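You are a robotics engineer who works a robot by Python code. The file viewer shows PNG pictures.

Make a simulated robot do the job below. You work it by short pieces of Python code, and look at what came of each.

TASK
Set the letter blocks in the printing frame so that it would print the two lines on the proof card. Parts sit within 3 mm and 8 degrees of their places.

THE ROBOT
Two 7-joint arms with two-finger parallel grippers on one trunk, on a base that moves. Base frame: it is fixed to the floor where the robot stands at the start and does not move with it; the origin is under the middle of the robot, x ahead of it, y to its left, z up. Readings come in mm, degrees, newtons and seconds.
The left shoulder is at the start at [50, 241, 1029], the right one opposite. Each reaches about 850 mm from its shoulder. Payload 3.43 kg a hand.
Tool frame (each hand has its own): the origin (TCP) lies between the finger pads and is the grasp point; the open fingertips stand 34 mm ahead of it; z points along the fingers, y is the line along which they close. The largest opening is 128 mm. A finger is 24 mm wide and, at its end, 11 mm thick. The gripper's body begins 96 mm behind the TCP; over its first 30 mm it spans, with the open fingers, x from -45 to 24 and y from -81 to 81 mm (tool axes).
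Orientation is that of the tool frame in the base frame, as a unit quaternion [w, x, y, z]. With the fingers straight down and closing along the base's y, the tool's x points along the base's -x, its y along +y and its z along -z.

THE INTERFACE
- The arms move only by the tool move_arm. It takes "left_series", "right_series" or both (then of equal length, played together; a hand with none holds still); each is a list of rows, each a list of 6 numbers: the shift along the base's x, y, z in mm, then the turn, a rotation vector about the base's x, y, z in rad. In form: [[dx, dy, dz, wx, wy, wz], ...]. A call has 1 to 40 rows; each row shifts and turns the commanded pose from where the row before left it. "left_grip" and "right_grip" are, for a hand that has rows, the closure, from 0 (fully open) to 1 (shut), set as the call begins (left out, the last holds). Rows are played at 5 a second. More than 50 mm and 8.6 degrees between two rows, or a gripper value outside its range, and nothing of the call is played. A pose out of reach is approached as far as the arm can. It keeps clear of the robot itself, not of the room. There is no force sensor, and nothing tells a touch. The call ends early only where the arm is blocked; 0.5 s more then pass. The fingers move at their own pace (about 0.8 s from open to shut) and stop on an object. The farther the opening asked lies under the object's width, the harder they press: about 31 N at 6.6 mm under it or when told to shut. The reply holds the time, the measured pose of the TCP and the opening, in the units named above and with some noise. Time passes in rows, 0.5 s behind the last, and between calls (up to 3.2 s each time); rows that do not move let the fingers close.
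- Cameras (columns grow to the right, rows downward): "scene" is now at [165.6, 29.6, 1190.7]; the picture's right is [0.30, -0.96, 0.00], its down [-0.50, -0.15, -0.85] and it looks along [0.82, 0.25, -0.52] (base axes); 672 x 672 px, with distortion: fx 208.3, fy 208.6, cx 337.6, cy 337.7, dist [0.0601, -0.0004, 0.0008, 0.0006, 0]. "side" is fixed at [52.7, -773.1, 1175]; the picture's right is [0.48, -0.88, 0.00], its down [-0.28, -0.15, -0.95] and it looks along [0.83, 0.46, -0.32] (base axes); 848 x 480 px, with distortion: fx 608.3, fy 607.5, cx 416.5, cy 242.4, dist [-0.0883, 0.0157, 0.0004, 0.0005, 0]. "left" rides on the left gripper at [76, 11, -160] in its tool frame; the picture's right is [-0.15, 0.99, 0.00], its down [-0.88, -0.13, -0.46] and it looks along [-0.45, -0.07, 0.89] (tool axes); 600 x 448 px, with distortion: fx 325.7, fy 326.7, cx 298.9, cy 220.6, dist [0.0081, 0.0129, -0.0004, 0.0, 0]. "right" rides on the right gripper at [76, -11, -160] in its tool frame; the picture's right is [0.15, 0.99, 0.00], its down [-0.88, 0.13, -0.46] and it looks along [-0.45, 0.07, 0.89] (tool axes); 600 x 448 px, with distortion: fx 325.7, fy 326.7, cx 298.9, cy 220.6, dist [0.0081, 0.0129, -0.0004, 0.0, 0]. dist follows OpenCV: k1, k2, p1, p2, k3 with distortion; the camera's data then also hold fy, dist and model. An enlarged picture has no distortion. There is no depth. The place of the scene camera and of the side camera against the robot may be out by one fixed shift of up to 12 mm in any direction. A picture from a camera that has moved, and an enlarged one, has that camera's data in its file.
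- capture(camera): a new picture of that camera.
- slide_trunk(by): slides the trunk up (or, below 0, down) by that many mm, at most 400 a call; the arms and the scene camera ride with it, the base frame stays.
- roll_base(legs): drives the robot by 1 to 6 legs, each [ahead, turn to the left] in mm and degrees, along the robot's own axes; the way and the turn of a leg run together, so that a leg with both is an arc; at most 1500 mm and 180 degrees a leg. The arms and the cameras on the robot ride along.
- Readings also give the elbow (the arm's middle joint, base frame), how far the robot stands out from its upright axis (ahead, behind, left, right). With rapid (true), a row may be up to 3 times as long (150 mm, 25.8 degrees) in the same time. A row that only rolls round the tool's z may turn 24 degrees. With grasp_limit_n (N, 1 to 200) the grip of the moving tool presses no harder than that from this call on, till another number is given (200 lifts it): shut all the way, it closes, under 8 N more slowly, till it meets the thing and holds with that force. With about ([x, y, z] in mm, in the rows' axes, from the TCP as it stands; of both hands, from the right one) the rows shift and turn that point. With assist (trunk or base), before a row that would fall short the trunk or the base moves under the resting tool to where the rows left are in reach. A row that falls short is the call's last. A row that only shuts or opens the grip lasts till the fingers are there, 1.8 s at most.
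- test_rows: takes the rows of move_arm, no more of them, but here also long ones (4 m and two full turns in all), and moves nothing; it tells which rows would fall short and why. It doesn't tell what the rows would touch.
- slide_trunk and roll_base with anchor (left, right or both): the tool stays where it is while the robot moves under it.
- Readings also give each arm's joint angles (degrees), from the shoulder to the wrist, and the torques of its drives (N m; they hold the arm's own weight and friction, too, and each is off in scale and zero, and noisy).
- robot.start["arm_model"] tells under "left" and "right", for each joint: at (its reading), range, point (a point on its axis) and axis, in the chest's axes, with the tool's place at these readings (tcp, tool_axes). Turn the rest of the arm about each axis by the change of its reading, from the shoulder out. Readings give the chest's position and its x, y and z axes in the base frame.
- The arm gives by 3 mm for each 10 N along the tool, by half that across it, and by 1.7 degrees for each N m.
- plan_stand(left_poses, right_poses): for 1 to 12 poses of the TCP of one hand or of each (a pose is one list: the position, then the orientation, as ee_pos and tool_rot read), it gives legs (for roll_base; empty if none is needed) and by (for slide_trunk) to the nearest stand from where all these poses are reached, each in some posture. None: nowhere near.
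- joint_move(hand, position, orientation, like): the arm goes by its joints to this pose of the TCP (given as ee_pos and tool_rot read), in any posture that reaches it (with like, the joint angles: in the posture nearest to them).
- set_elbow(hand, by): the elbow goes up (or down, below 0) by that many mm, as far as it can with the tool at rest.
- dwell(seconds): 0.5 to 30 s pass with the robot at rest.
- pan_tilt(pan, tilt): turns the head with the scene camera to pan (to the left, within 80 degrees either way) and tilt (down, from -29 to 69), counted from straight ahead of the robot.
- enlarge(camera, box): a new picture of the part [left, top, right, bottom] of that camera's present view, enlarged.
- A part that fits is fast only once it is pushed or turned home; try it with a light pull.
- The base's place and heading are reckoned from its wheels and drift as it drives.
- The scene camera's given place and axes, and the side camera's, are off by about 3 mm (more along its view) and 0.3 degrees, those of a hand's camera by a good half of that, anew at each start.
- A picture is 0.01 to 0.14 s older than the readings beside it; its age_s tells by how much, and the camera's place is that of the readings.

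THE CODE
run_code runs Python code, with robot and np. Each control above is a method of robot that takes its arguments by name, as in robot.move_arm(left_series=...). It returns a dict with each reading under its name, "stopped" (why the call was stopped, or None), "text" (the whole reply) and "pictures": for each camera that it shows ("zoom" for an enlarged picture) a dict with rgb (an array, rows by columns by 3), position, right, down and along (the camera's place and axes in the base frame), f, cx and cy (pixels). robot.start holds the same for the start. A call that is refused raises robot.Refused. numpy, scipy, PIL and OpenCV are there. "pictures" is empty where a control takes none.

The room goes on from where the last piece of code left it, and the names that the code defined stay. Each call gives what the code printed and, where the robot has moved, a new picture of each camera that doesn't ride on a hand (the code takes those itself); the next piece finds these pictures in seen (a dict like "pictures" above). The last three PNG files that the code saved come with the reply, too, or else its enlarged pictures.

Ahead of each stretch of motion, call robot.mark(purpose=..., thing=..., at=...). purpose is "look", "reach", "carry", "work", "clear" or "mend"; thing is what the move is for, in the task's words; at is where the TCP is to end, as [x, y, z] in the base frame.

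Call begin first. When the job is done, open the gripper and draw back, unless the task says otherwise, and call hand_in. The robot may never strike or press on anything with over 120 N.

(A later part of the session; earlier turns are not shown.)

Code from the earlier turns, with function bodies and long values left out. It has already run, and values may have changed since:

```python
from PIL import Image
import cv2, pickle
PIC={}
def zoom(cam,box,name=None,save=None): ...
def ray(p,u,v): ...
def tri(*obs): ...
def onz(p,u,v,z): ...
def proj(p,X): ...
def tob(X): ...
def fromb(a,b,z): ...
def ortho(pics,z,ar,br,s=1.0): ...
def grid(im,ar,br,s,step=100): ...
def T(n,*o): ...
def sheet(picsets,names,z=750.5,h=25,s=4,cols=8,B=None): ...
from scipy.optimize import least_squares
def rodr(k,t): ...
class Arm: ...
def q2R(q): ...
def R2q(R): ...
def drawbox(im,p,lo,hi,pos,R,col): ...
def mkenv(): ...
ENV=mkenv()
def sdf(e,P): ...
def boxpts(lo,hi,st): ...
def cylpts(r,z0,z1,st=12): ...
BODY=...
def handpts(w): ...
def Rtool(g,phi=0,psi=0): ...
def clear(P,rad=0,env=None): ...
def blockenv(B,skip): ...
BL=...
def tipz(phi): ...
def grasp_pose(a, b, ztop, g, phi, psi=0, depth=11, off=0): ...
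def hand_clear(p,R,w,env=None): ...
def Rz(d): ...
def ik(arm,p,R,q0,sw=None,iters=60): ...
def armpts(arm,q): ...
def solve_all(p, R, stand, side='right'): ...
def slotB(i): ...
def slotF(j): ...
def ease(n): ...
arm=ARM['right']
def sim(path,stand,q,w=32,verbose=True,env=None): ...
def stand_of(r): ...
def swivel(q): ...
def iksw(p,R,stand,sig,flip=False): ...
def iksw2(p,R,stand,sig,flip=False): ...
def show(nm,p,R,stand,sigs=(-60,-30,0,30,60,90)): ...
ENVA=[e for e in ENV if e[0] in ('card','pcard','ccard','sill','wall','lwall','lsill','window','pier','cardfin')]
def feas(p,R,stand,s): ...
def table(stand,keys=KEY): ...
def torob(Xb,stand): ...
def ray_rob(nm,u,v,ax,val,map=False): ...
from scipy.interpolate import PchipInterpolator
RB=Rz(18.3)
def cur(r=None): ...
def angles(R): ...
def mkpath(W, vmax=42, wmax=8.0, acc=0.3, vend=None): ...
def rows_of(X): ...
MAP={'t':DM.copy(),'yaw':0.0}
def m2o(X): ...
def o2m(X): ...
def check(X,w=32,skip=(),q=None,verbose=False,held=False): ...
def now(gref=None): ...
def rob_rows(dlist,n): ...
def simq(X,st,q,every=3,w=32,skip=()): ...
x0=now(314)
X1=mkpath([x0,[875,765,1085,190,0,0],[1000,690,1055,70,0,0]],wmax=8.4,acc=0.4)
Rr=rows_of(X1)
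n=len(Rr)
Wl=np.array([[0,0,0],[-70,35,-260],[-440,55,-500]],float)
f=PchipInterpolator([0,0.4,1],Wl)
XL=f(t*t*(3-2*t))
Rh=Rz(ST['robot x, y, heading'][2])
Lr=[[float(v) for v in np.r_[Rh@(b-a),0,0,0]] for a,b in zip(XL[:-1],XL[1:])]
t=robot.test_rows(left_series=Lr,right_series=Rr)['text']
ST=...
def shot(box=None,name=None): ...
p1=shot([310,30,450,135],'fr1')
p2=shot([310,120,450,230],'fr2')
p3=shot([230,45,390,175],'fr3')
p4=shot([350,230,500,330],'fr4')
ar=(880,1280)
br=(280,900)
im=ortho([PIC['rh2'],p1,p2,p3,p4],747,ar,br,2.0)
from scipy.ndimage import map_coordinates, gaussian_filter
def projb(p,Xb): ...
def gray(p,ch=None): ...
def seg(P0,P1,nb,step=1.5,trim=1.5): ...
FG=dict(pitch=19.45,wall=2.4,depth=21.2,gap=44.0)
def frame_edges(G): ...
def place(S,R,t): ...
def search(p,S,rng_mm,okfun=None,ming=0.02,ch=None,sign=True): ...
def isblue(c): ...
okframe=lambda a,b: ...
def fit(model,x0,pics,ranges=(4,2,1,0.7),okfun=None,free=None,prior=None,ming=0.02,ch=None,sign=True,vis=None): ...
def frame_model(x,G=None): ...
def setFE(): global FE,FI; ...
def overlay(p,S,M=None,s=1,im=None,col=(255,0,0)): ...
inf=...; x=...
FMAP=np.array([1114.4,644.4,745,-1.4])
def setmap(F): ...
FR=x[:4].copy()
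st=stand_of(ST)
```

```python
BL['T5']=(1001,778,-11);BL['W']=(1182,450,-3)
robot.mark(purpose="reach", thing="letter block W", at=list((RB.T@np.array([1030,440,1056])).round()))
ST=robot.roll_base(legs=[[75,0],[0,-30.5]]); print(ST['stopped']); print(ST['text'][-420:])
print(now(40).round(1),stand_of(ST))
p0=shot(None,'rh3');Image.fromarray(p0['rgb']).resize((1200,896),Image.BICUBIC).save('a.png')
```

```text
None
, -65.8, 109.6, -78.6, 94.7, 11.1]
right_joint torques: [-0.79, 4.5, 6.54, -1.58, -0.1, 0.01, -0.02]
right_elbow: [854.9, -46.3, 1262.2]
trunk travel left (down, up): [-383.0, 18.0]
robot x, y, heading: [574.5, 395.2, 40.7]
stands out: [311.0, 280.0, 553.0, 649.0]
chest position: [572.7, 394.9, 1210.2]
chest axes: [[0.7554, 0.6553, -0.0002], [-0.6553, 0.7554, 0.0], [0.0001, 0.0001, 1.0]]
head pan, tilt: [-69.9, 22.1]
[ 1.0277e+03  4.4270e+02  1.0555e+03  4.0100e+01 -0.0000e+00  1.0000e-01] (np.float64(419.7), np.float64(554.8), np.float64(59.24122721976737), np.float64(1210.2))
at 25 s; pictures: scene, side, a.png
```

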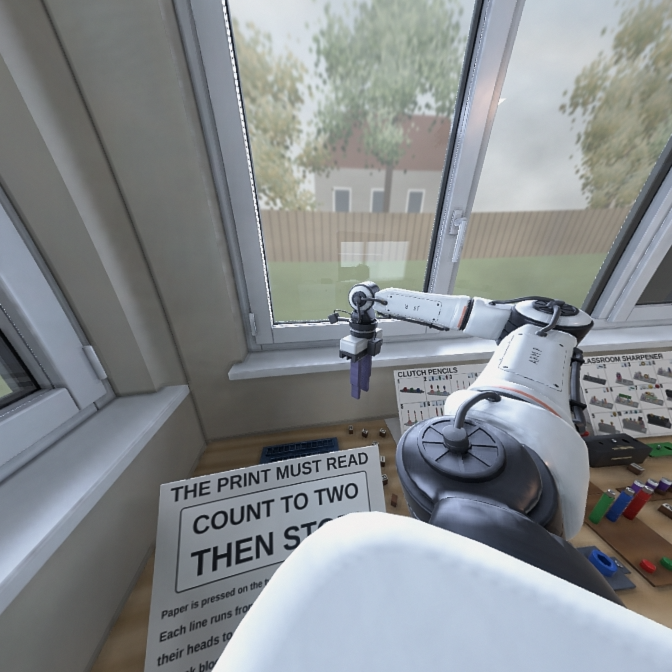

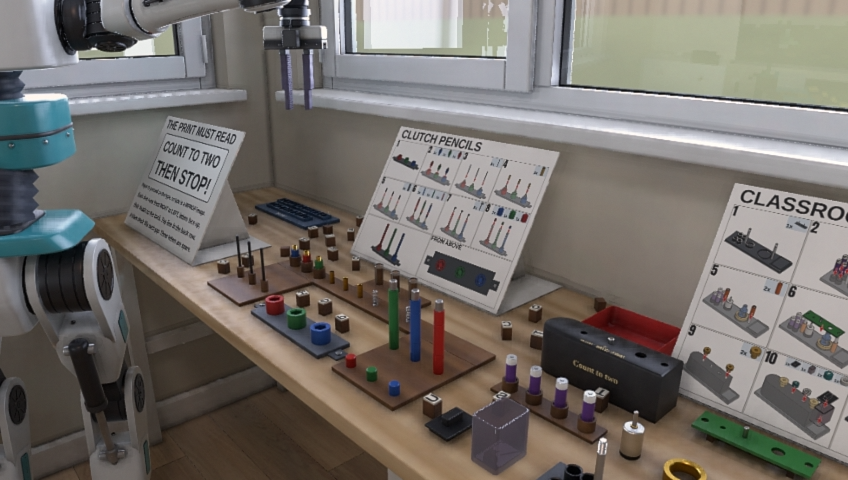

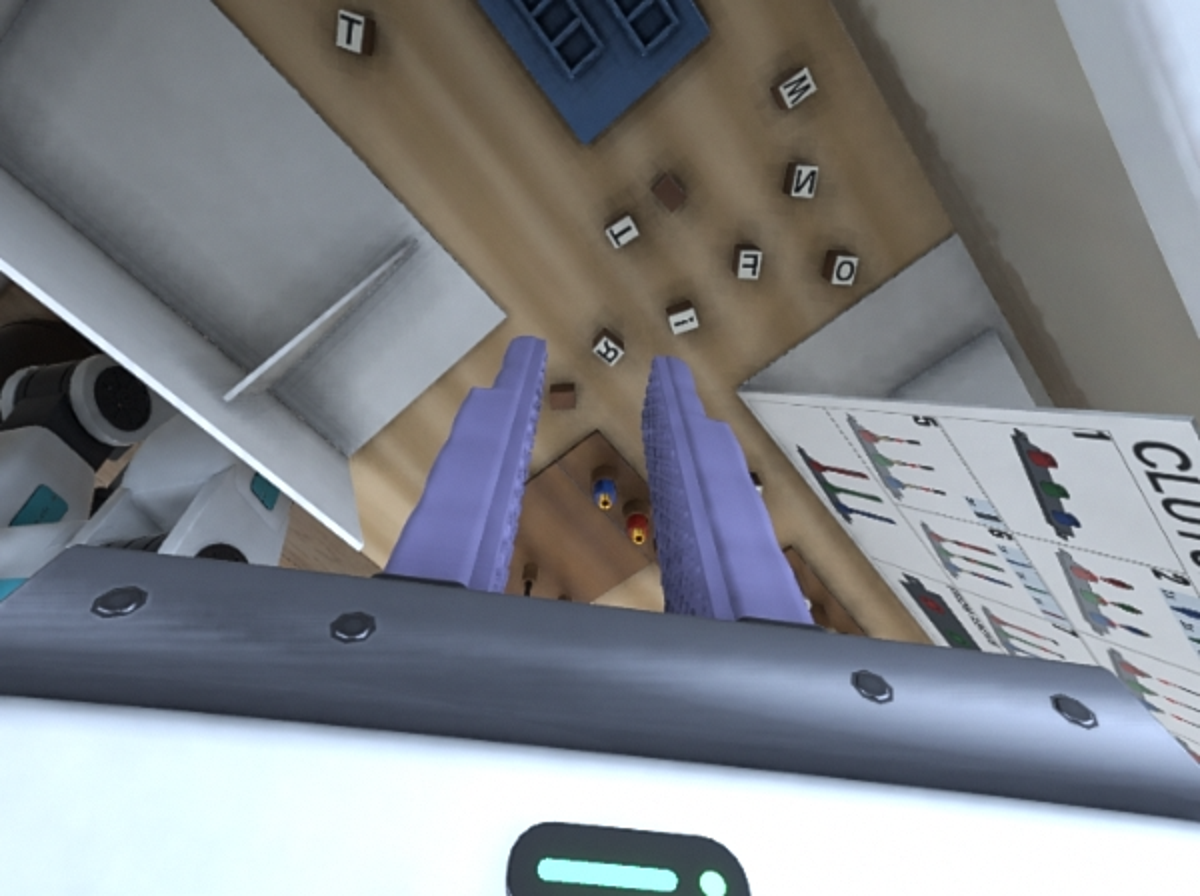

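```python
q1=shot([240,0,380,105],'b1');q2=shot([340,20,470,160],'b2');q3=shot([260,80,400,210],'b3');q4=shot([130,0,240,80],'b4')
BW,BD,BH=16.,20.,24.
def top_edges(w=None,d=None):
    w=w or PW;d=d or PD
    return np.vstack([seg((-d/2,w/2,0),(d/2,w/2,0),(0,-1,0),1,1.5),seg((-d/2,-w/2,0),(d/2,-w/2,0),(0,1,0),1,1.5),seg((d/2,-w/2,0),(d/2,w/2,0),(-1,0,0),1,1.5),seg((-d/2,-w/2,0),(-d/2,w/2,0),(1,0,0),1,1.5)])
PW,PD=15.,19.
TE=top_edges()
def block_model(x):
    S=TE.copy()
    if len(x)>4: S[:,0]*=x[5]/PD;S[:,1]*=x[4]/PW
    return place(S,Rz(x[3]),x[:3])
def white_find(p,c,z,h=22):
    s=4;im=ortho([p],z,(c[0]-h,c[0]+h),(c[1]-h,c[1]+h),s).astype(np.float32)
    mn=im.min(2);sat=(im.max(2)-mn)/(im.max(2)+1);m=((sat<0.2)&(mn>0.62*np.percentile(mn[sat<0.2],95) if (sat<0.2).sum()>50 else False)).astype(np.uint8)
    m=cv2.morphologyEx(m,cv2.MORPH_CLOSE,np.ones((13,13),np.uint8))
    cs,_=cv2.findContours(m,cv2.RETR_EXTERNAL,cv2.CHAIN_APPROX_NONE);best=None
    for k in cs:
        (cx,cy),(w,hh),an=cv2.minAreaRect(k)
        if 11*s<min(w,hh)<22*s and 15*s<max(w,hh)<26*s:
            dd=np.hypot(cx-h*s,cy-h*s)
            an=np.radians(an if w>hh else an+90); al_=np.degrees(np.arctan2(-np.cos(an),-np.sin(an)))
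            if best is None or dd<best[0]: best=(dd,c[0]+h-cy/s,c[1]+h-cx/s,al_)
    return None if best is None else best[1:]
okwhite=lambda a,b: ((a.max(1)-a.min(1))/(a.max(1)+1)<0.25)
ZB=747.
OBS={}
for n,p in [('W',q2),('N1',q2),('O1',q2),('F',q2),('T1',q3),('!',q3),('R',q3),('T2',q4)]:
    c=m2o([*BL[n][:2],751]);f=white_find(p,c,ZB)
    al0=BL[n][2]+MAP['yaw']; a_=(f[2]-al0+90)%180-90+al0
    x,inf=fit(block_model,[f[0],f[1],ZB,a_,PW,PD],[p],ranges=(1.5,1,0.7),okfun=okwhite,free=[0,1,3,4,5])
    print(n,c.round(1),x.round(2),inf['n'],inf['med']);OBS[n]=x
x,inf=fit(frame_model,np.r_[FR],[q1],ranges=(6,4,2,1,0.7),okfun=okframe,free=[0,1,3]);print(x,inf['n'],inf['med'])
im=overlay(q1,frame_model(x),inf['M'][0],1)
im2=None
for n in ['W','N1','O1','F']: im2=overlay(q2,block_model(OBS[n]),None,2,im2)
Image.fromarray(im).save('a.png');Image.fromarray(im2).save('b.png')
```

```text
W [1179.5  425.1  747. ] [1178.9   424.85  747.     -6.68   14.32   19.39] 60 0.014
N1 [1158.5  376.6  747. ] [1152.38  375.91  747.     44.83   14.81   18.96] 60 0.017
O1 [1147.1  306.8  747. ] [1141.1   307.65  747.     45.11   15.03   19.2 ] 60 0.026
F [1097.1  356.8  747. ] [1093.18  355.68  747.     46.99   14.59   19.17] 60 0.019
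T1 [1042.6  430.9  747. ] [1040.03  432.05  747.    170.58   14.41   18.95] 60 0.015
! [1037.  353.  747.] [1032.92  354.14  747.    158.3    14.78   18.93] 60 0.022
R [979.4 370.2 747. ] [976.06 373.46 747.    98.01  14.55  19.21] 60 0.017
T2 [992.7 633.  747. ] [992.02 630.01 747.    31.67  14.79  18.94] 60 0.008
[1115.23298247  621.1655075   741.           -2.37306581] 66 0.104
at 25 s; pictures: a.png, b.png
```

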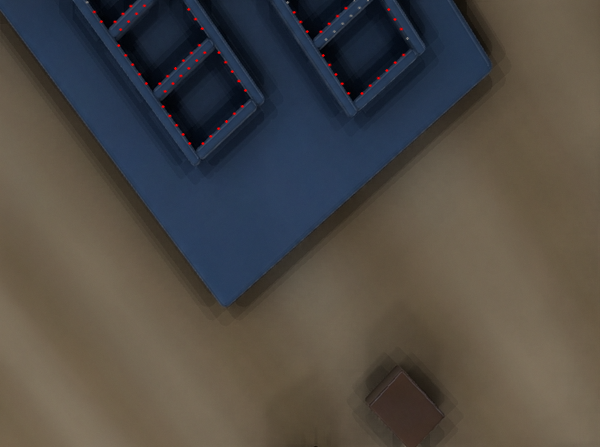

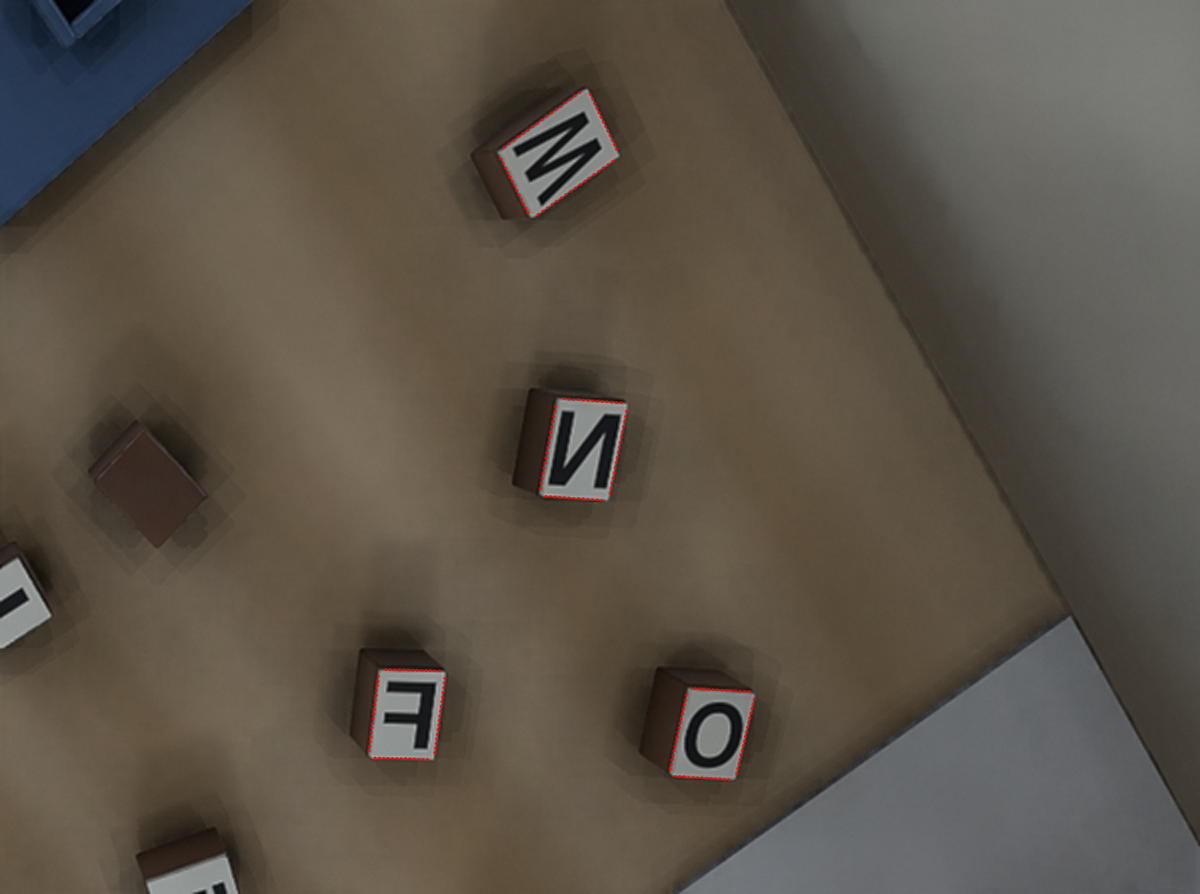

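```python
s1=shot([440,0,600,220],'sill1')
s2=zoom('scene',[220,280,400,460],'sill2')
def line_overlay(p,pts,im,col):
    uv=projb(p,np.array(pts,float))
    for a,b in zip(uv[:-1],uv[1:]): cv2.line(im,tuple(int(v*16) for v in a),tuple(int(v*16) for v in b),col,1,cv2.LINE_AA,4)
ims=[]
for p in (s1,s2):
    im=p['rgb'].copy()
    for z,col in ((1010,(255,0,0)),(1035,(0,255,0))):
        line_overlay(p,[m2o([1195,b,z]) for b in np.linspace(300,850,12)],im,col)
    ims.append(im)
Image.fromarray(cv2.resize(ims[0],None,fx=1.5,fy=1.5)).save('a.png');Image.fromarray(cv2.resize(ims[1],None,fx=1.5,fy=1.5)).save('b.png')
```

```text
at 25 s; pictures: a.png, b.png
```

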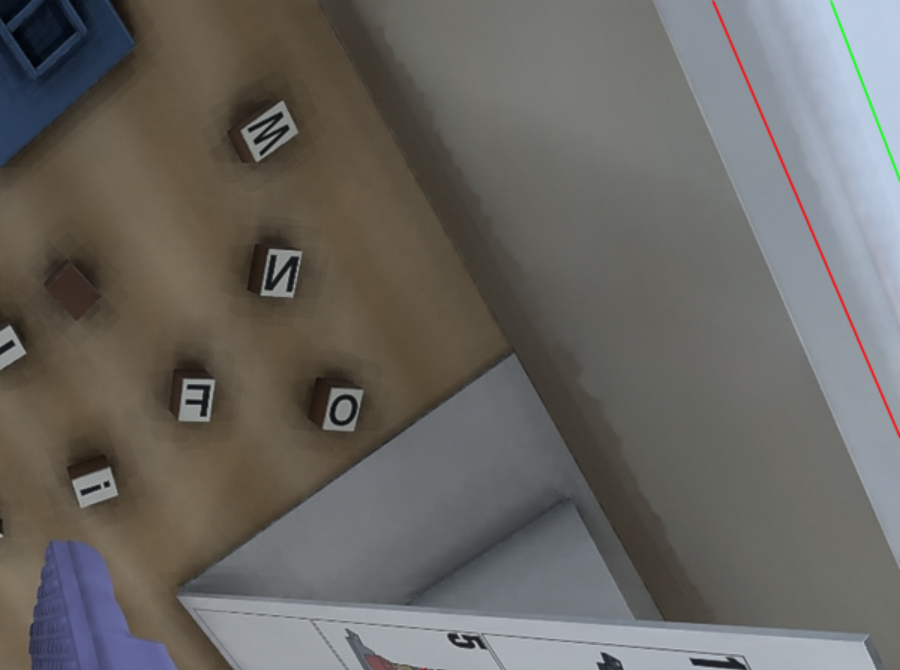

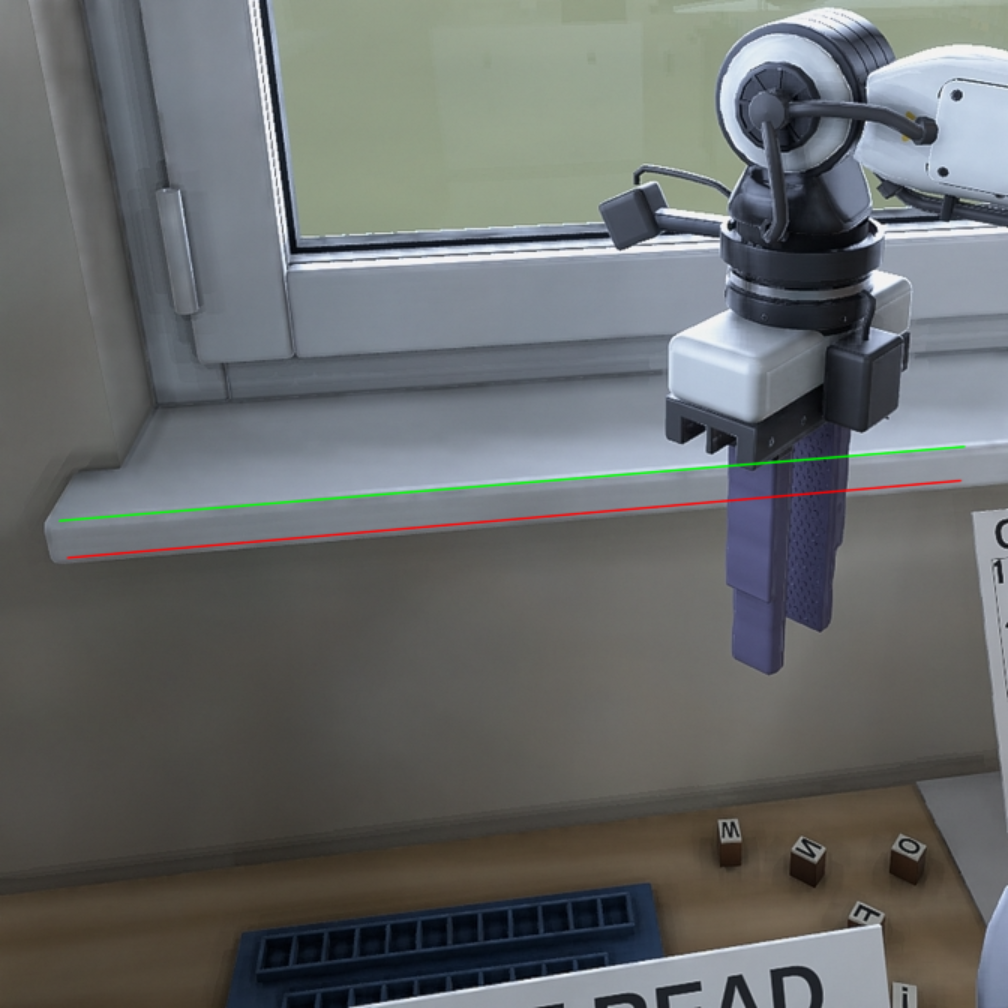

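```python
def plane(p,uv1,uv2,shift=0):
    o,d1=ray(p,*uv1);_,d2=ray(p,*uv2);n=np.cross(d1,d2);n/=np.linalg.norm(n);return RB@o+shift,RB@n
st=stand_of(ST);dl=-Rz(st[2])@np.array([-3,3,4.])
o1,n1=plane(s1,(653/1.5,0),(900/1.5,568/1.5));o2,n2=plane(s2,(62/1.5,563/1.5),(955/1.5,487/1.5),dl)
for b in (350,550,750):
    A=np.array([[n1[0],n1[2]],[n2[0],n2[2]]]);y=np.array([n1@o1-n1[1]*b,n2@o2-n2[1]*b]);s=np.linalg.solve(A,y);print(b,s.round(1),o2m([s[0],b,s[1]]).round(1))
print('table back edge',[o2m(tob(onz(s1,u/1.5,v/1.5,723))).round(1) for u,v in [(320,0),(513,353)]])
print('pcard',[o2m(tob(onz(s1,u/1.5,v/1.5,z))).round(1) for u,v,z in [(178,595,724),(513,353,724),(868,634,987)]])
print('card',[o2m(tob(onz('rh3',u/2,v/2,z))).round(1) for u,v,z in [(362,548,987),(507,316,724),(350,457,724)]])
# wrist overlay
z=zoom('scene',[330,270,410,350],'wr');p_,R_=cur();q=np.array(ST['right_joint angles']);_,_,P,A=arm.fk(q);ax=Rz(st[2])@A[5];Wc=p_-236*R_[:,2]-dl
im=z['rgb'].copy();e1=np.array([0,0,1.]);e2=np.cross(ax,e1)
for t,col in ((-35,(255,0,0)),(35,(0,255,0))):
    line_overlay(z,[Wc+ax*t+34*(np.cos(k)*e1+np.sin(k)*e2) for k in np.linspace(0,2*np.pi,40)],im,col)
line_overlay(z,[Wc-ax*55,Wc+ax*55],im,(255,255,0))
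Image.fromarray(im).resize((1008,1008),Image.BICUBIC).save('a.png');print(ax)
```

```text
350 [1182.9 1004.6] [1186.9  374.9 1008.6]
550 [1189.9 1003.3] [1189.8  575.  1007.3]
750 [1196.9 1002. ] [1192.8  775.1 1006. ]
table back edge [array([1228. ,  472.8,  727. ]), array([1224.3,  292.9,  727. ])]
pcard [array([1033. ,  293.7,  728. ]), array([1224. ,  293.4,  728. ]), array([1183.4,  296.7,  991. ])]
card [array([894.4, 460.5, 991. ]), array([933.6, 460. , 728. ]), array([745.3, 458. , 728. ])]
[-0.77971281  0.62613405  0.0020228 ]
at 25 s; pictures: a.png
```

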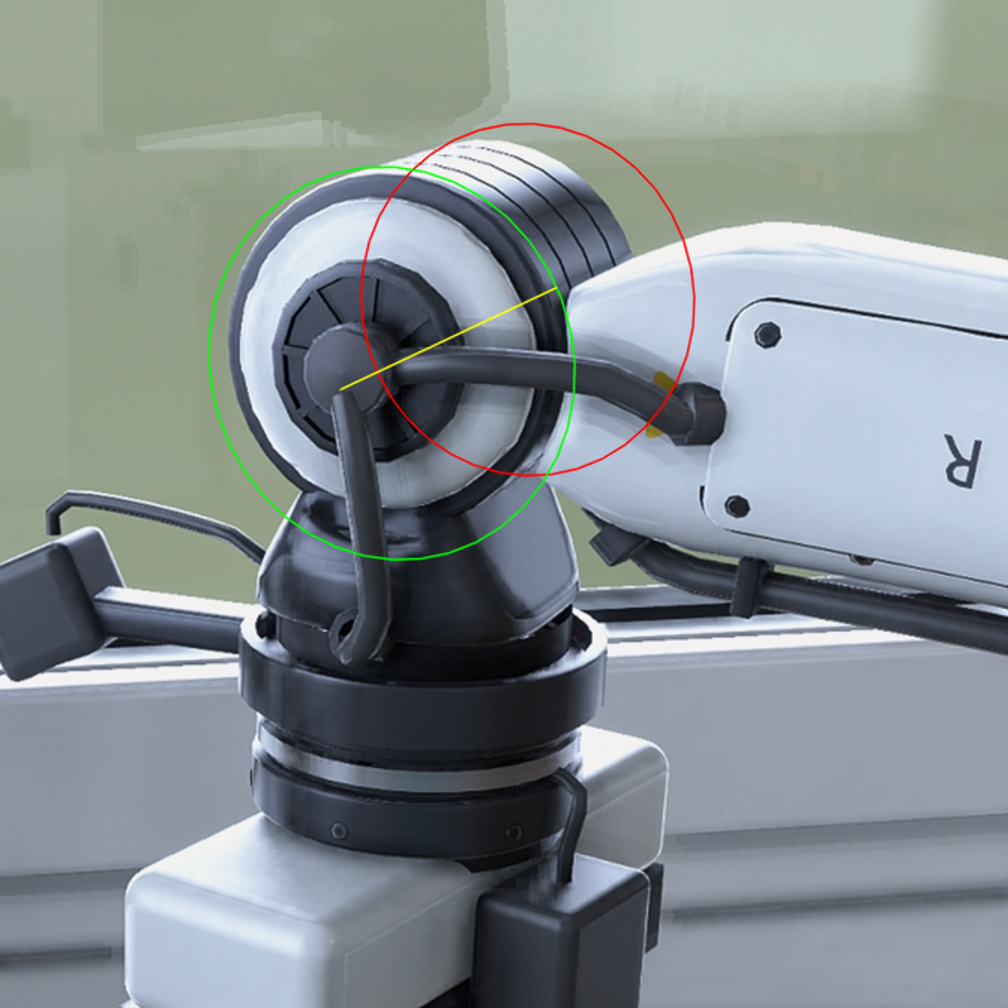

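```python
def setbox(n,a0,a1,b0,b1,z0,z1):
    for L in (ENV,ENVA):
        for i,e in enumerate(L):
            if e[0]==n: L[i]=(n,'b',np.array([(a0+a1)/2,(b0+b1)/2,(z0+z1)/2]),np.eye(3),np.abs(np.array([a1-a0,b1-b0,z1-z0]))/2)
setbox('sill',1187,1400,-2000,860,1006,1037);setbox('wall',1235,1400,-2000,1200,0,1010)
FR=np.array([1115.3,621.1,741,-2.45]);setmap(FR)
for n,x in OBS.items(): BL[n]=(*o2m(x[:3])[:2].round(1),round(x[3]-MAP['yaw'],1))
print(BL)
def hand_clear(p,R,w,env=None):
    env=env or ENV
    f=clear(handpts(w)@R.T+p,0,env); bd=clear(BODY@R.T+p,0,env); wr=clear((p-236*R[:,2])[None],43,env)
    return f,min(bd,wr,key=lambda x:x[0])
def scan(n,k,w,phis,depth=9):
    a,b,al_=BL[n];env=ENV+blockenv(BL,[n])
    for phi in phis:
        p,R=grasp_pose(a,b,751,al_+k,phi,depth=depth); print(n,round(al_+k),phi,[hand_clear(p-R[:,2]*d,R,w,env) for d in (0,30,60)])
scan('W',0,30,[-20,-23,-26,-30])
scan('O1',-90,34,[-20,-25,-30]);scan('O1',90,34,[15,20,25]);scan('N1',-90,34,[-15,-20,-25]);scan('N1',90,34,[12,15,20])
```

```text
{'W': (np.float64(1181.6), np.float64(449.4), np.float64(-5.6)), 'N1': (np.float64(1156.0), np.float64(399.9), np.float64(45.9)), 'O1': (np.float64(1145.9), np.float64(331.5), np.float64(46.2)), 'F': (np.float64(1097.2), np.float64(378.6), np.float64(48.0)), 'sp1': (1086, 451, 93), 'T1': (np.float64(1042.6), np.float64(454.0), np.float64(171.6)), '!': (np.float64(1036.9), np.float64(376.0), np.float64(159.3)), 'R': (np.float64(979.7), np.float64(394.3), np.float64(99.1)), 'E': (989, 297, 90), 'O2': (991, 216, 45), 'sp2': (920, 379, -35), 'N2': (834, 385, 12), 'O3': (781, 383, 110), 'T2': (np.float64(991.0), np.float64(651.0), np.float64(32.7)), 'H': (811, 139, -8), 'G': (822, 84, 5), 'P': (805, 12, -93), 'O4': (1065, -175, 5), 'C': (980, -181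, 45), 'T3': (991, -233, 105), 'sp3': (1178, -229, 35), 'T4': (915, -390, 185), 'S': (818, -308, 5), 'U': (750, -252, 93), 'T5': (1001, 778, -11)}
W -6 -20 [((13.3, 'N1'), (12.3, 'sill')), ((19.6, 'N1'), (-6.4, 'sill')), ((46.4, 'N1'), (-7.9, 'sill'))]
W -6 -23 [((13.0, 'N1'), (11.6, 'sill')), ((18.8, 'N1'), (3.7, 'sill')), ((45.5, 'N1'), (2.0, 'sill'))]
W -6 -26 [((12.7, 'N1'), (15.2, 'sill')), ((18.1, 'N1'), (13.8, 'sill')), ((44.7, 'N1'), (15.8, 'sill'))]
W -6 -30 [((12.6, 'N1'), (30.1, 'sill')), ((17.3, 'N1'), (30.0, 'sill')), ((43.6, 'N1'), (34.2, 'sill'))]
O1 -44 -20 [((19.0, 'pfoot'), (8.1, 'pcard')), ((25.6, 'N1'), (9.5, 'sill')), ((30.1, 'pcard'), (9.3, 'sill'))]
O1 -44 -25 [((20.0, 'pfoot'), (21.2, 'pcard')), ((23.7, 'N1'), (24.5, 'sill')), ((34.5, 'pcard'), (26.0, 'sill'))]
O1 -44 -30 [((19.6, 'N1'), (37.3, 'pcard')), ((22.0, 'N1'), (39.7, 'sill')), ((39.4, 'pcard'), (42.7, 'sill'))]
O1 136 15 [((18.1, 'pfoot'), (12.3, 'pcard')), ((25.8, 'pcard'), (27.0, 'pcard')), ((25.9, 'pcard'), (29.8, 'sill'))]
O1 136 20 [((19.0, 'pfoot'), (21.6, 'pcard')), ((25.6, 'N1'), (37.9, 'pcard')), ((30.1, 'pcard'), (44.5, 'sill'))]
O1 136 25 [((20.0, 'pfoot'), (30.9, 'pcard')), ((23.7, 'N1'), (49.8, 'pcard')), ((34.5, 'pcard'), (60.5, 'sill'))]
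N1 -44 -15 [((13.1, 'W'), (14.9, 'sill')), ((20.9, 'W'), (-14.1, 'sill')), ((48.2, 'W'), (-10.2, 'sill'))]
N1 -44 -20 [((12.8, 'W'), (12.3, 'sill')), ((19.7, 'W'), (0.3, 'sill')), ((46.8, 'W'), (-0.8, 'sill'))]
N1 -44 -25 [((12.5, 'W'), (16.4, 'sill')), ((18.6, 'W'), (14.6, 'sill')), ((44.2, 'F'), (15.8, 'sill'))]
N1 136 12 [((13.3, 'W'), (28.3, 'sill')), ((21.7, 'W'), (32.2, 'sill')), ((49.1, 'W'), (18.5, 'sill'))]
N1 136 15 [((13.1, 'W'), (37.8, 'wall')), ((20.9, 'W'), (41.8, 'sill')), ((48.2, 'W'), (23.2, 'sill'))]
N1 136 20 [((12.8, 'W'), (46.0, 'wall')), ((19.7, 'W'), (53.4, 'wall')), ((46.8, 'W'), (36.2, 'sill'))]
at 25 s; pictures: none, as the robot has not moved
```

```python
LOG=[]
def go(W,purpose,thing,w=32,skip=(),grip=None,held=False,minf=2,minb=6,mina=15,gref=None,dry=False,limit=None,test=False,**kw):
    global ST,CMD
    x0=now(W[0][3] if gref is None else gref)
    X=mkpath([x0]+[list(v) for v in W],**kw)
    o=check(X,w,skip,held=held)
    if dry: return X
    assert o[0][0]>=minf and o[1][0]>=minb and o[2][0]>=mina,'clearance'
    rows=rows_of(X); assert len(rows)<=40
    robot.mark(purpose=purpose,thing=thing,at=[float(v) for v in (RB.T@X[-1,:3]).round(1)])
    a={} if grip is None else {'right_grip':float(np.clip(1-grip/128,0,1))}
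    if limit: a['grasp_limit_n']=limit
    ST=robot.move_arm(right_series=rows,**a)
    e=now(X[-1,3])-X[-1]
    print('t',ST['t'],'err',e.round(2),'w',ST['right_gripper_width'],'q',ST['right_joint angles'],'sig',round(swivel(np.array(ST['right_joint angles']))),'stopped',ST['stopped'],[l for l in ST['text'].split('\n') if 'short' in l or 'block' in l])
    return X
def gp(x,k,phi,depth,off=0,psi=0):
    p,R=grasp_pose(x[0],x[1],x[2],x[3]+k,phi,psi,depth,off); return np.r_[p,x[3]+k,phi,psi],R
def back(g,R,d,up=0): return g+np.r_[-d*R[:,2]+[0,0,up],0,0,0]
def zbox(Xb,half):
    p=robot.capture(camera='right')['pictures']['right']; uv=projb(p,Xb)[0]
    hw=half;hh=half*448/600;u=np.clip(uv[0],hw,600-hw);v=np.clip(uv[1],hh,448-hh)
    return [u-hw,v-hh,u+hw,v+hh]
gW,RW=gp(OBS['W'],0,-28,8,2)
X=go([[1050,435,940,12,-18,0],back(gW,RW,45)],'reach','letter block W',w=32,skip=['W'],gref=40)
h1=shot(zbox(OBS['W'][:3],60),'W_h');h0=shot(None,'W_h0')
Image.fromarray(np.hstack([h0['rgb'][:447],h1['rgb'][:447]])).save('a.png')
```

```text
rows 12 fingers (29.9, 'N1', 12) body (20.0, 'sill', 12) arm (91.7, 'card', 10)  q [  78.  104. -118.   98. -132.   42.   88.] sig 58
t 27.3 err [-0.7  -1.94 -0.95 -0.13  0.16  0.04] w 32.0 q [77.2, 103.7, -118.7, 98.1, -131.5, 41.0, 88.4] sig 58 stopped None []
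at 27 s; pictures: scene, side, a.png
```

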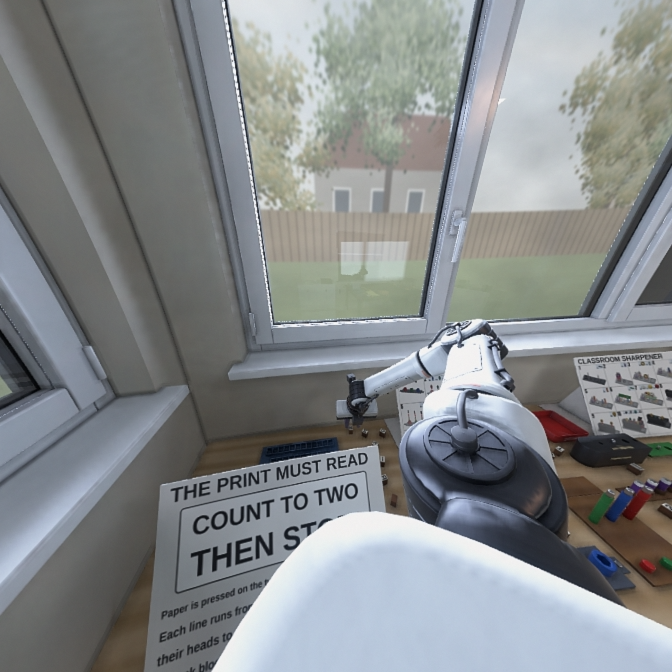

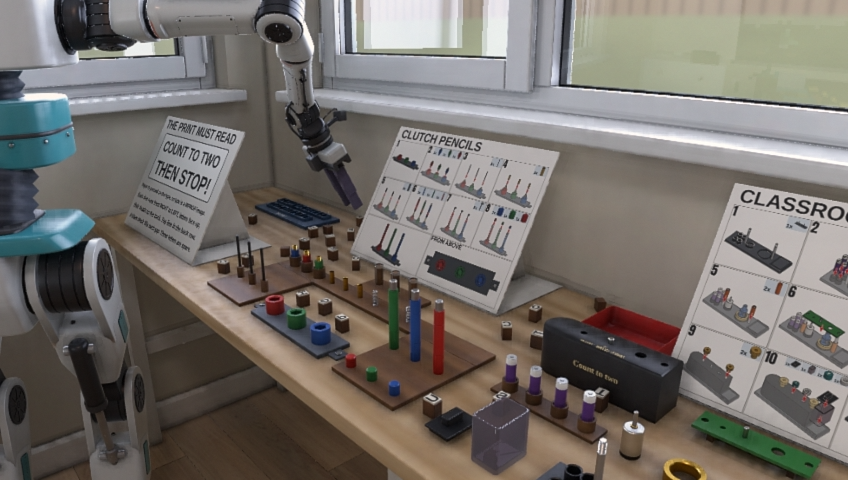

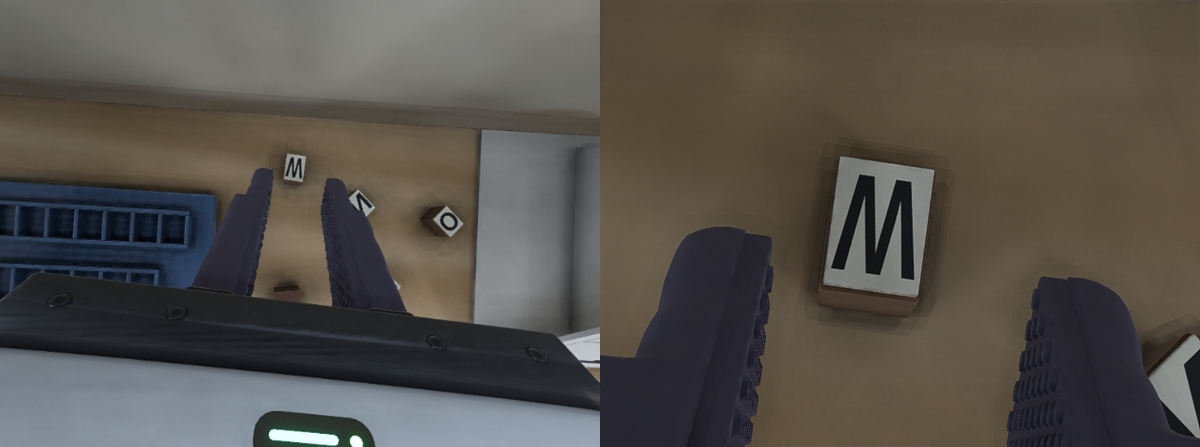

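```python
h2=shot(zbox(OBS['O1'][:3],50),'O1_h');h3=shot([40,170,200,290],'fr_h')
PT=2.0
def block_model(x,p=None):
    # x: a,b,ztop,yaw[,plate w,plate d,plate thickness]; edges that face the camera are taken at the plate's foot
    w,d,t=(x[4],x[5],x[6]) if len(x)>4 else (PW,PD,PT)
    S=TE.copy();S[:,0]*=d/19.;S[:,1]*=w/15.
    S=place(S,Rz(x[3]),x[:3])
    if p is not None:
        c=RB@p['position']; S[((c-S[:,:3])*S[:,6:]).sum(1)<0,2]-=t
    return S
def fitp(model,x0,pics,ranges=(4,2,1,0.7),okfun=None,free=None,prior=None,ming=0.02,ch=None,sign=True,vis=None):
    x=np.array(x0,float);free=list(range(len(x))) if free is None else free
    for rg in ranges:
        M=[]
        for p in pics:
            S=model(x,p);E,n,ok,ppm=search(p,S,rg,okfun,ming,ch,sign)
            if vis is not None: ok&=vis(p,S)
            M.append((E,n,ok,ppm))
        def res(v):
            y=x.copy();y[free]=v
            r=[(((projb(p,model(y,p)[ok,:3])-E[ok])*n[ok]).sum(1)/ppm) for p,(E,n,ok,ppm) in zip(pics,M) if ok.any()]
            r.append((v-np.array(x0,float)[free])*(0.003 if prior is None else np.array(prior)[free]))
            return np.concatenate(r)
        s=least_squares(res,x[free],loss='cauchy',f_scale=max(0.12,rg/6));x[free]=s.x
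    r=s.fun[:-len(free)]
    return x,dict(n=len(r),med=round(float(np.median(np.abs(r))),3) if len(r) else None,M=M)
PW,PD=14.,18.8
for n,ph in [('W',h1),('O1',h2)]:
    f=white_find(ph,OBS[n],ZB);print(n,'here',np.round(f,1))
    xa,ia=fitp(block_model,[f[0],f[1],ZB,OBS[n][3],PW,PD,PT],[ph],ranges=(1.5,1,0.7),okfun=okwhite,free=[0,1,3,4,5])
    xb,ib=fitp(block_model,[*OBS[n][:4],PW,PD,PT],[q2],ranges=(1.5,1,0.7),okfun=okwhite,free=[0,1,3,4,5])
    ua=projb(ph,xa[:3])[0];ub=projb(q2,xb[:3])[0];X_,e=tri((ph,*ua),(q2,*ub))
    print(xa.round(2),ia['n'],ia['med'],xb.round(2),tob(X_),e)
    if n=='W': xW=xa
x,inf=fit(frame_model,np.r_[FR,19.39,2.8,21.65,43.77],[h3],ranges=(4,2,1,0.7),okfun=okframe,free=[0,1,3,4,5,6,7]);print(x.round(2),inf['n'],inf['med'])
x,inf=fit(frame_model,np.r_[FR,19.39,2.8,21.65,43.77],[h3,q1],ranges=(4,2,1,0.7),okfun=okframe,free=[0,1,2,3,4,5,6,7]);print(x.round(2),inf['n'],inf['med'])
Image.fromarray(np.hstack([cv2.resize(h2['rgb'][:447],None,fx=1.4,fy=1.4),overlay(h3,frame_model(x),inf['M'][0],1.4)[:626]])).save('a.png')
```

```text
W here [1178.4  427.9  173.2]
[1178.55  427.88  747.     -6.82   14.08   18.82    2.  ] 60 0.008 [1179.09  424.71  747.     -6.64   14.09   18.96    2.  ] [1173.5  429.3  774.6] [0.3, 0.3]
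O1 here [1140.7  311.5 -135. ]
[1140.76  311.05  747.     45.01   14.09   18.84    2.  ] 60 0.005 [1141.24  307.26  747.     45.11   14.3    18.84    2.  ] [1141.9  303.1  734.3] [1.3, 1.3]
[1115.72  623.11  741.     -2.57   19.3     2.55   20.73   43.44] 146 0.022
[1116.63  615.54  750.86   -2.59   18.53    2.91   19.88   41.66] 195 0.039
at 27 s; pictures: a.png
```

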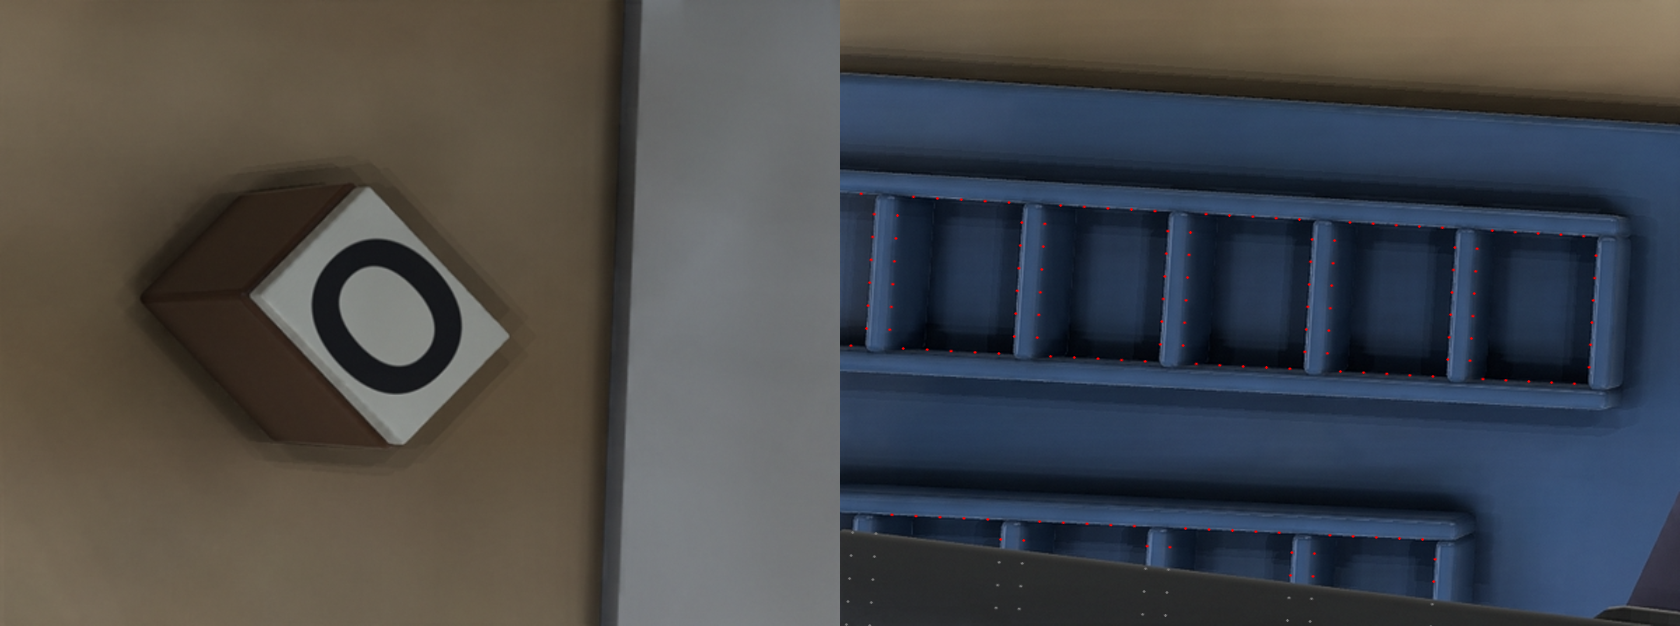

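```python
gW,RW=gp(xW[:4],0,-28,8.5,3)
X=go([gW],'reach','letter block W',w=32,skip=['W'],vmax=22,acc=0.5)
g0=shot(zbox(xW[:3],50),'W_g0')
xa,ia=fitp(block_model,[*xW[:4],PW,PD,PT],[g0],ranges=(2.5,1,0.7),okfun=okwhite,free=[0,1,3,4,5]);print(xa.round(2),ia['med'])
p_,R_=cur();print('top in tool',(R_.T@(xa[:3]-p_)).round(2))
Image.fromarray(g0['rgb']).save('a.png')
```

```text
rows 5 fingers (13.5, 'N1', 3) body (19.5, 'sill', 4) arm (92.3, 'card', 0)  q [  76.   95. -125.   88. -131.   33.   94.] sig 49
t 28.6 err [ 1.27  2.96  0.28  0.15 -0.35 -0.12] w 32.0 q [74.7, 94.8, -124.1, 88.1, -132.4, 33.4, 94.9] sig 49 stopped None []
[1178.55  427.88  747.     -6.82   14.     18.8     2.  ] None
top in tool [ 0.24  3.07 24.91]
at 29 s; pictures: scene, side, a.png
```

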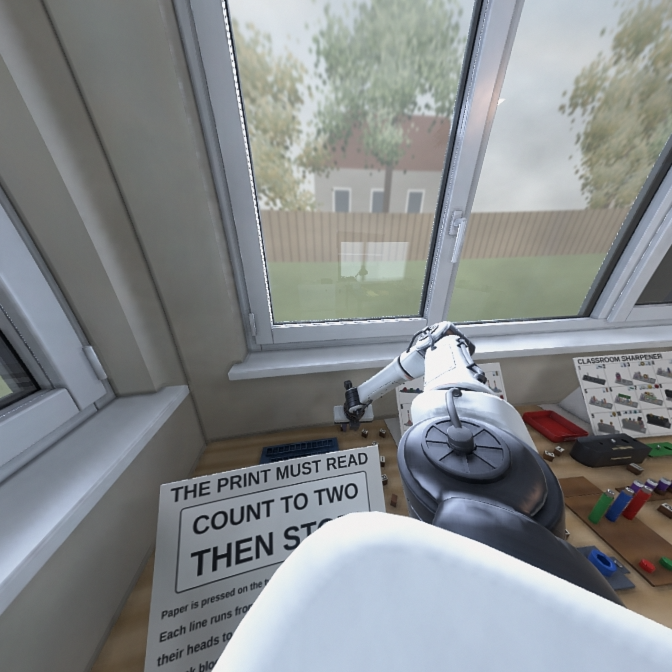

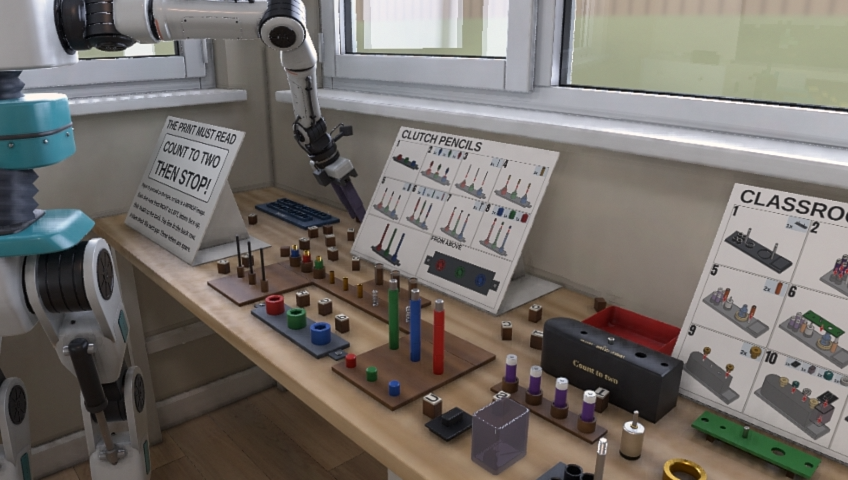

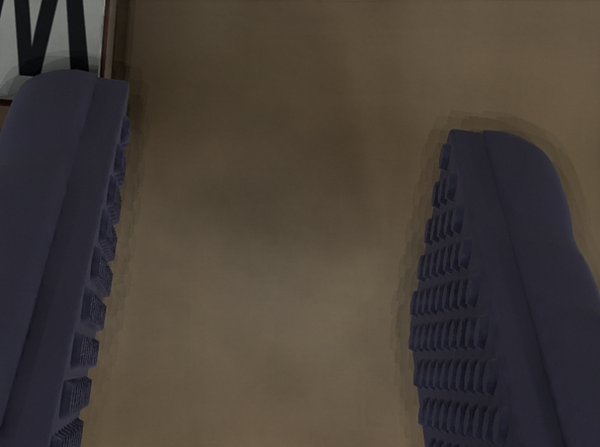

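```python
g1=shot(None,'W_g1');print(ST['text'])
im=None
for n in ['W','N1','O1']: im=overlay(g1,block_model(np.r_[OBS[n][:4]]+[0,3.3,0,0]),None,2,im)
im=overlay(g1,frame_model(FR+[0,3,0,0]),None,2,im)
Image.fromarray(im).save('a.png')
zoom('side',[270,90,410,250],'sv','b.png')
```

```text
t: 28.6
left_ee_pos: [248.5, 579.2, 556.7]
left_tool_rot: [0.0, -0.35, 0.937, -0.002]
left_gripper_width: 127.8
left_joint angles: [-5.5, 54.7, -114.9, 87.9, -38.0, -44.2, 134.9]
left_joint torques: [-1.3, 10.06, -2.27, 2.28, 0.02, 0.02, 0.12]
left_elbow: [273.1, 776.1, 1019.5]
right_ee_pos: [1243.7, 44.1, 768.8]
right_tool_rot: [0.054, 0.947, -0.21, 0.239]
right_gripper_width: 32.0
right_joint angles: [74.7, 94.8, -124.1, 88.1, -132.4, 33.4, 94.9]
right_joint torques: [2.16, 3.87, 4.46, -0.75, -0.26, -0.12, -0.03]
right_elbow: [963.8, 3.7, 1204.3]
right joints allow a turn about the tool's z of: [80.0, -270.0]
trunk travel left (down, up): [-383.0, 18.0]
robot x, y, heading: [574.4, 395.2, 40.7]
stands out: [324.0, 280.0, 553.0, 739.0]
chest position: [573.7, 396.4, 1211.9]
chest axes: [[0.7558, 0.6548, 0.0002], [-0.6548, 0.7558, -0.0004], [-0.0004, 0.0001, 1.0]]
head pan, tilt: [-69.9, 22.1]
at 29 s; pictures: a.png, b.png
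```

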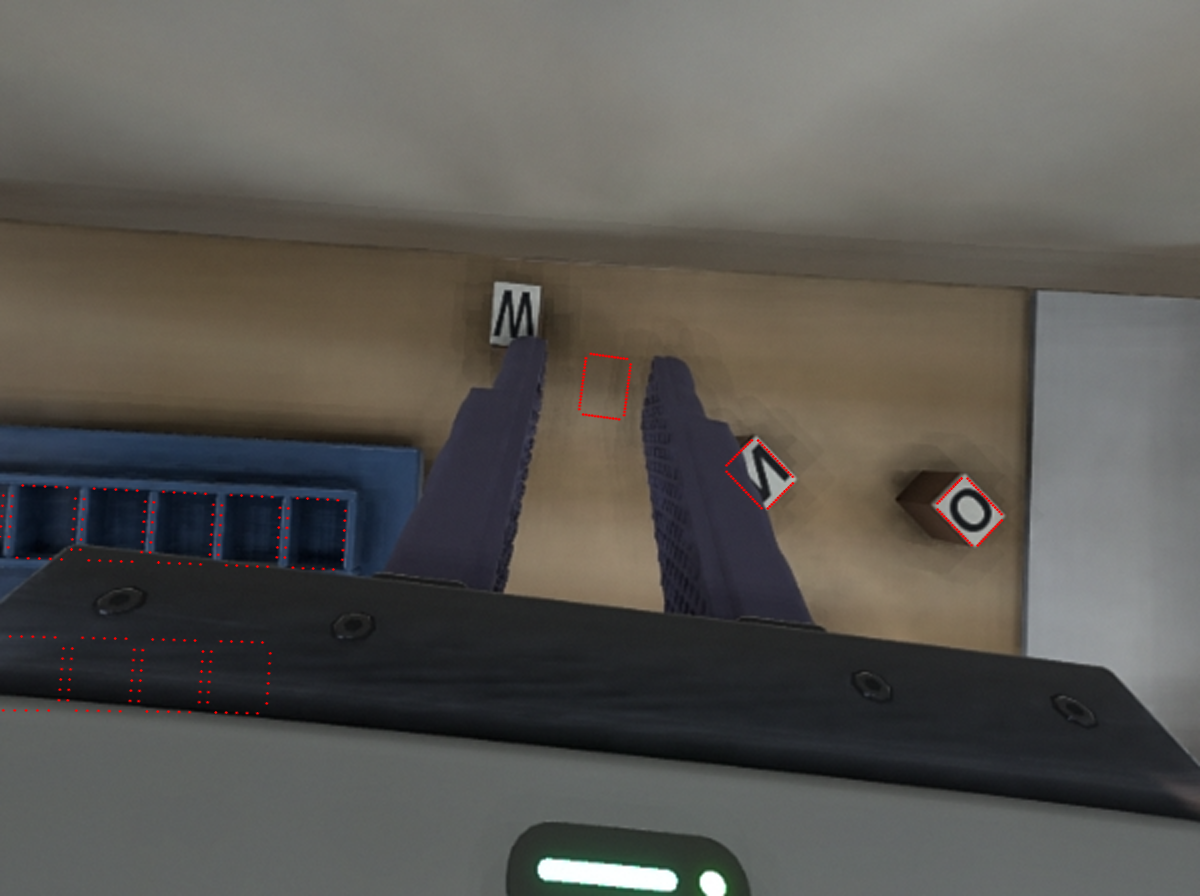

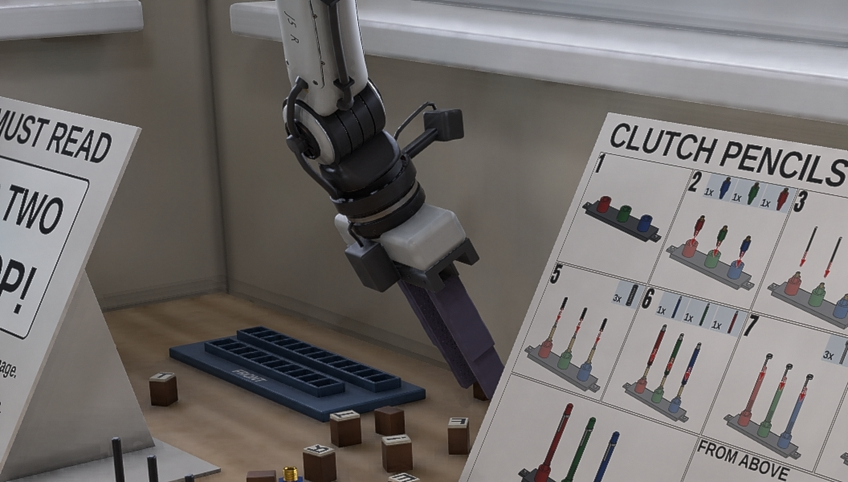

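```python
g2=shot([208,120,308,195],'W_g2')
c=tob(onz(g1,258,157,747));f=white_find(g2,c,ZB);print(c,f)
xa,ia=fitp(block_model,[c[0],c[1],ZB,-2,PW,PD,PT],[g2],ranges=(2.5,1.5,1,0.7),okfun=okwhite,free=[0,1,3,4,5]);print(xa.round(2),ia['n'],ia['med'])
Image.fromarray(overlay(g2,block_model(xa,g2),ia['M'][0],1.5)).save('a.png')
BL['W']=(*o2m(xa[:3])[:2].round(1),round(xa[3]-MAP['yaw'],1));print(BL['W'])
scan('W',0,32,[-28,-31,-34])
```

```text
[1200.3  455.5  747. ] (np.float64(1200.213791656494), np.float64(455.659481048584), np.float64(176.63353943824768))
[1200.16  455.69  747.     -3.65   14.05   18.79    2.  ] 52 0.006
(np.float64(1202.3), np.float64(480.6), np.float64(-2.6))
W -3 -28 [((20.9, 'wall'), (12.1, 'sill')), ((30.3, 'frame'), (6.5, 'sill')), ((48.6, 'rowB'), (6.0, 'sill'))]
W -3 -31 [((21.2, 'wall'), (18.3, 'sill')), ((28.6, 'frame'), (17.7, 'sill')), ((46.0, 'rowB'), (19.8, 'sill'))]
W -3 -34 [((21.5, 'wall'), (29.8, 'sill')), ((27.0, 'frame'), (29.9, 'sill')), ((43.5, 'rowB'), (33.7, 'sill'))]
at 29 s; pictures: a.png
```

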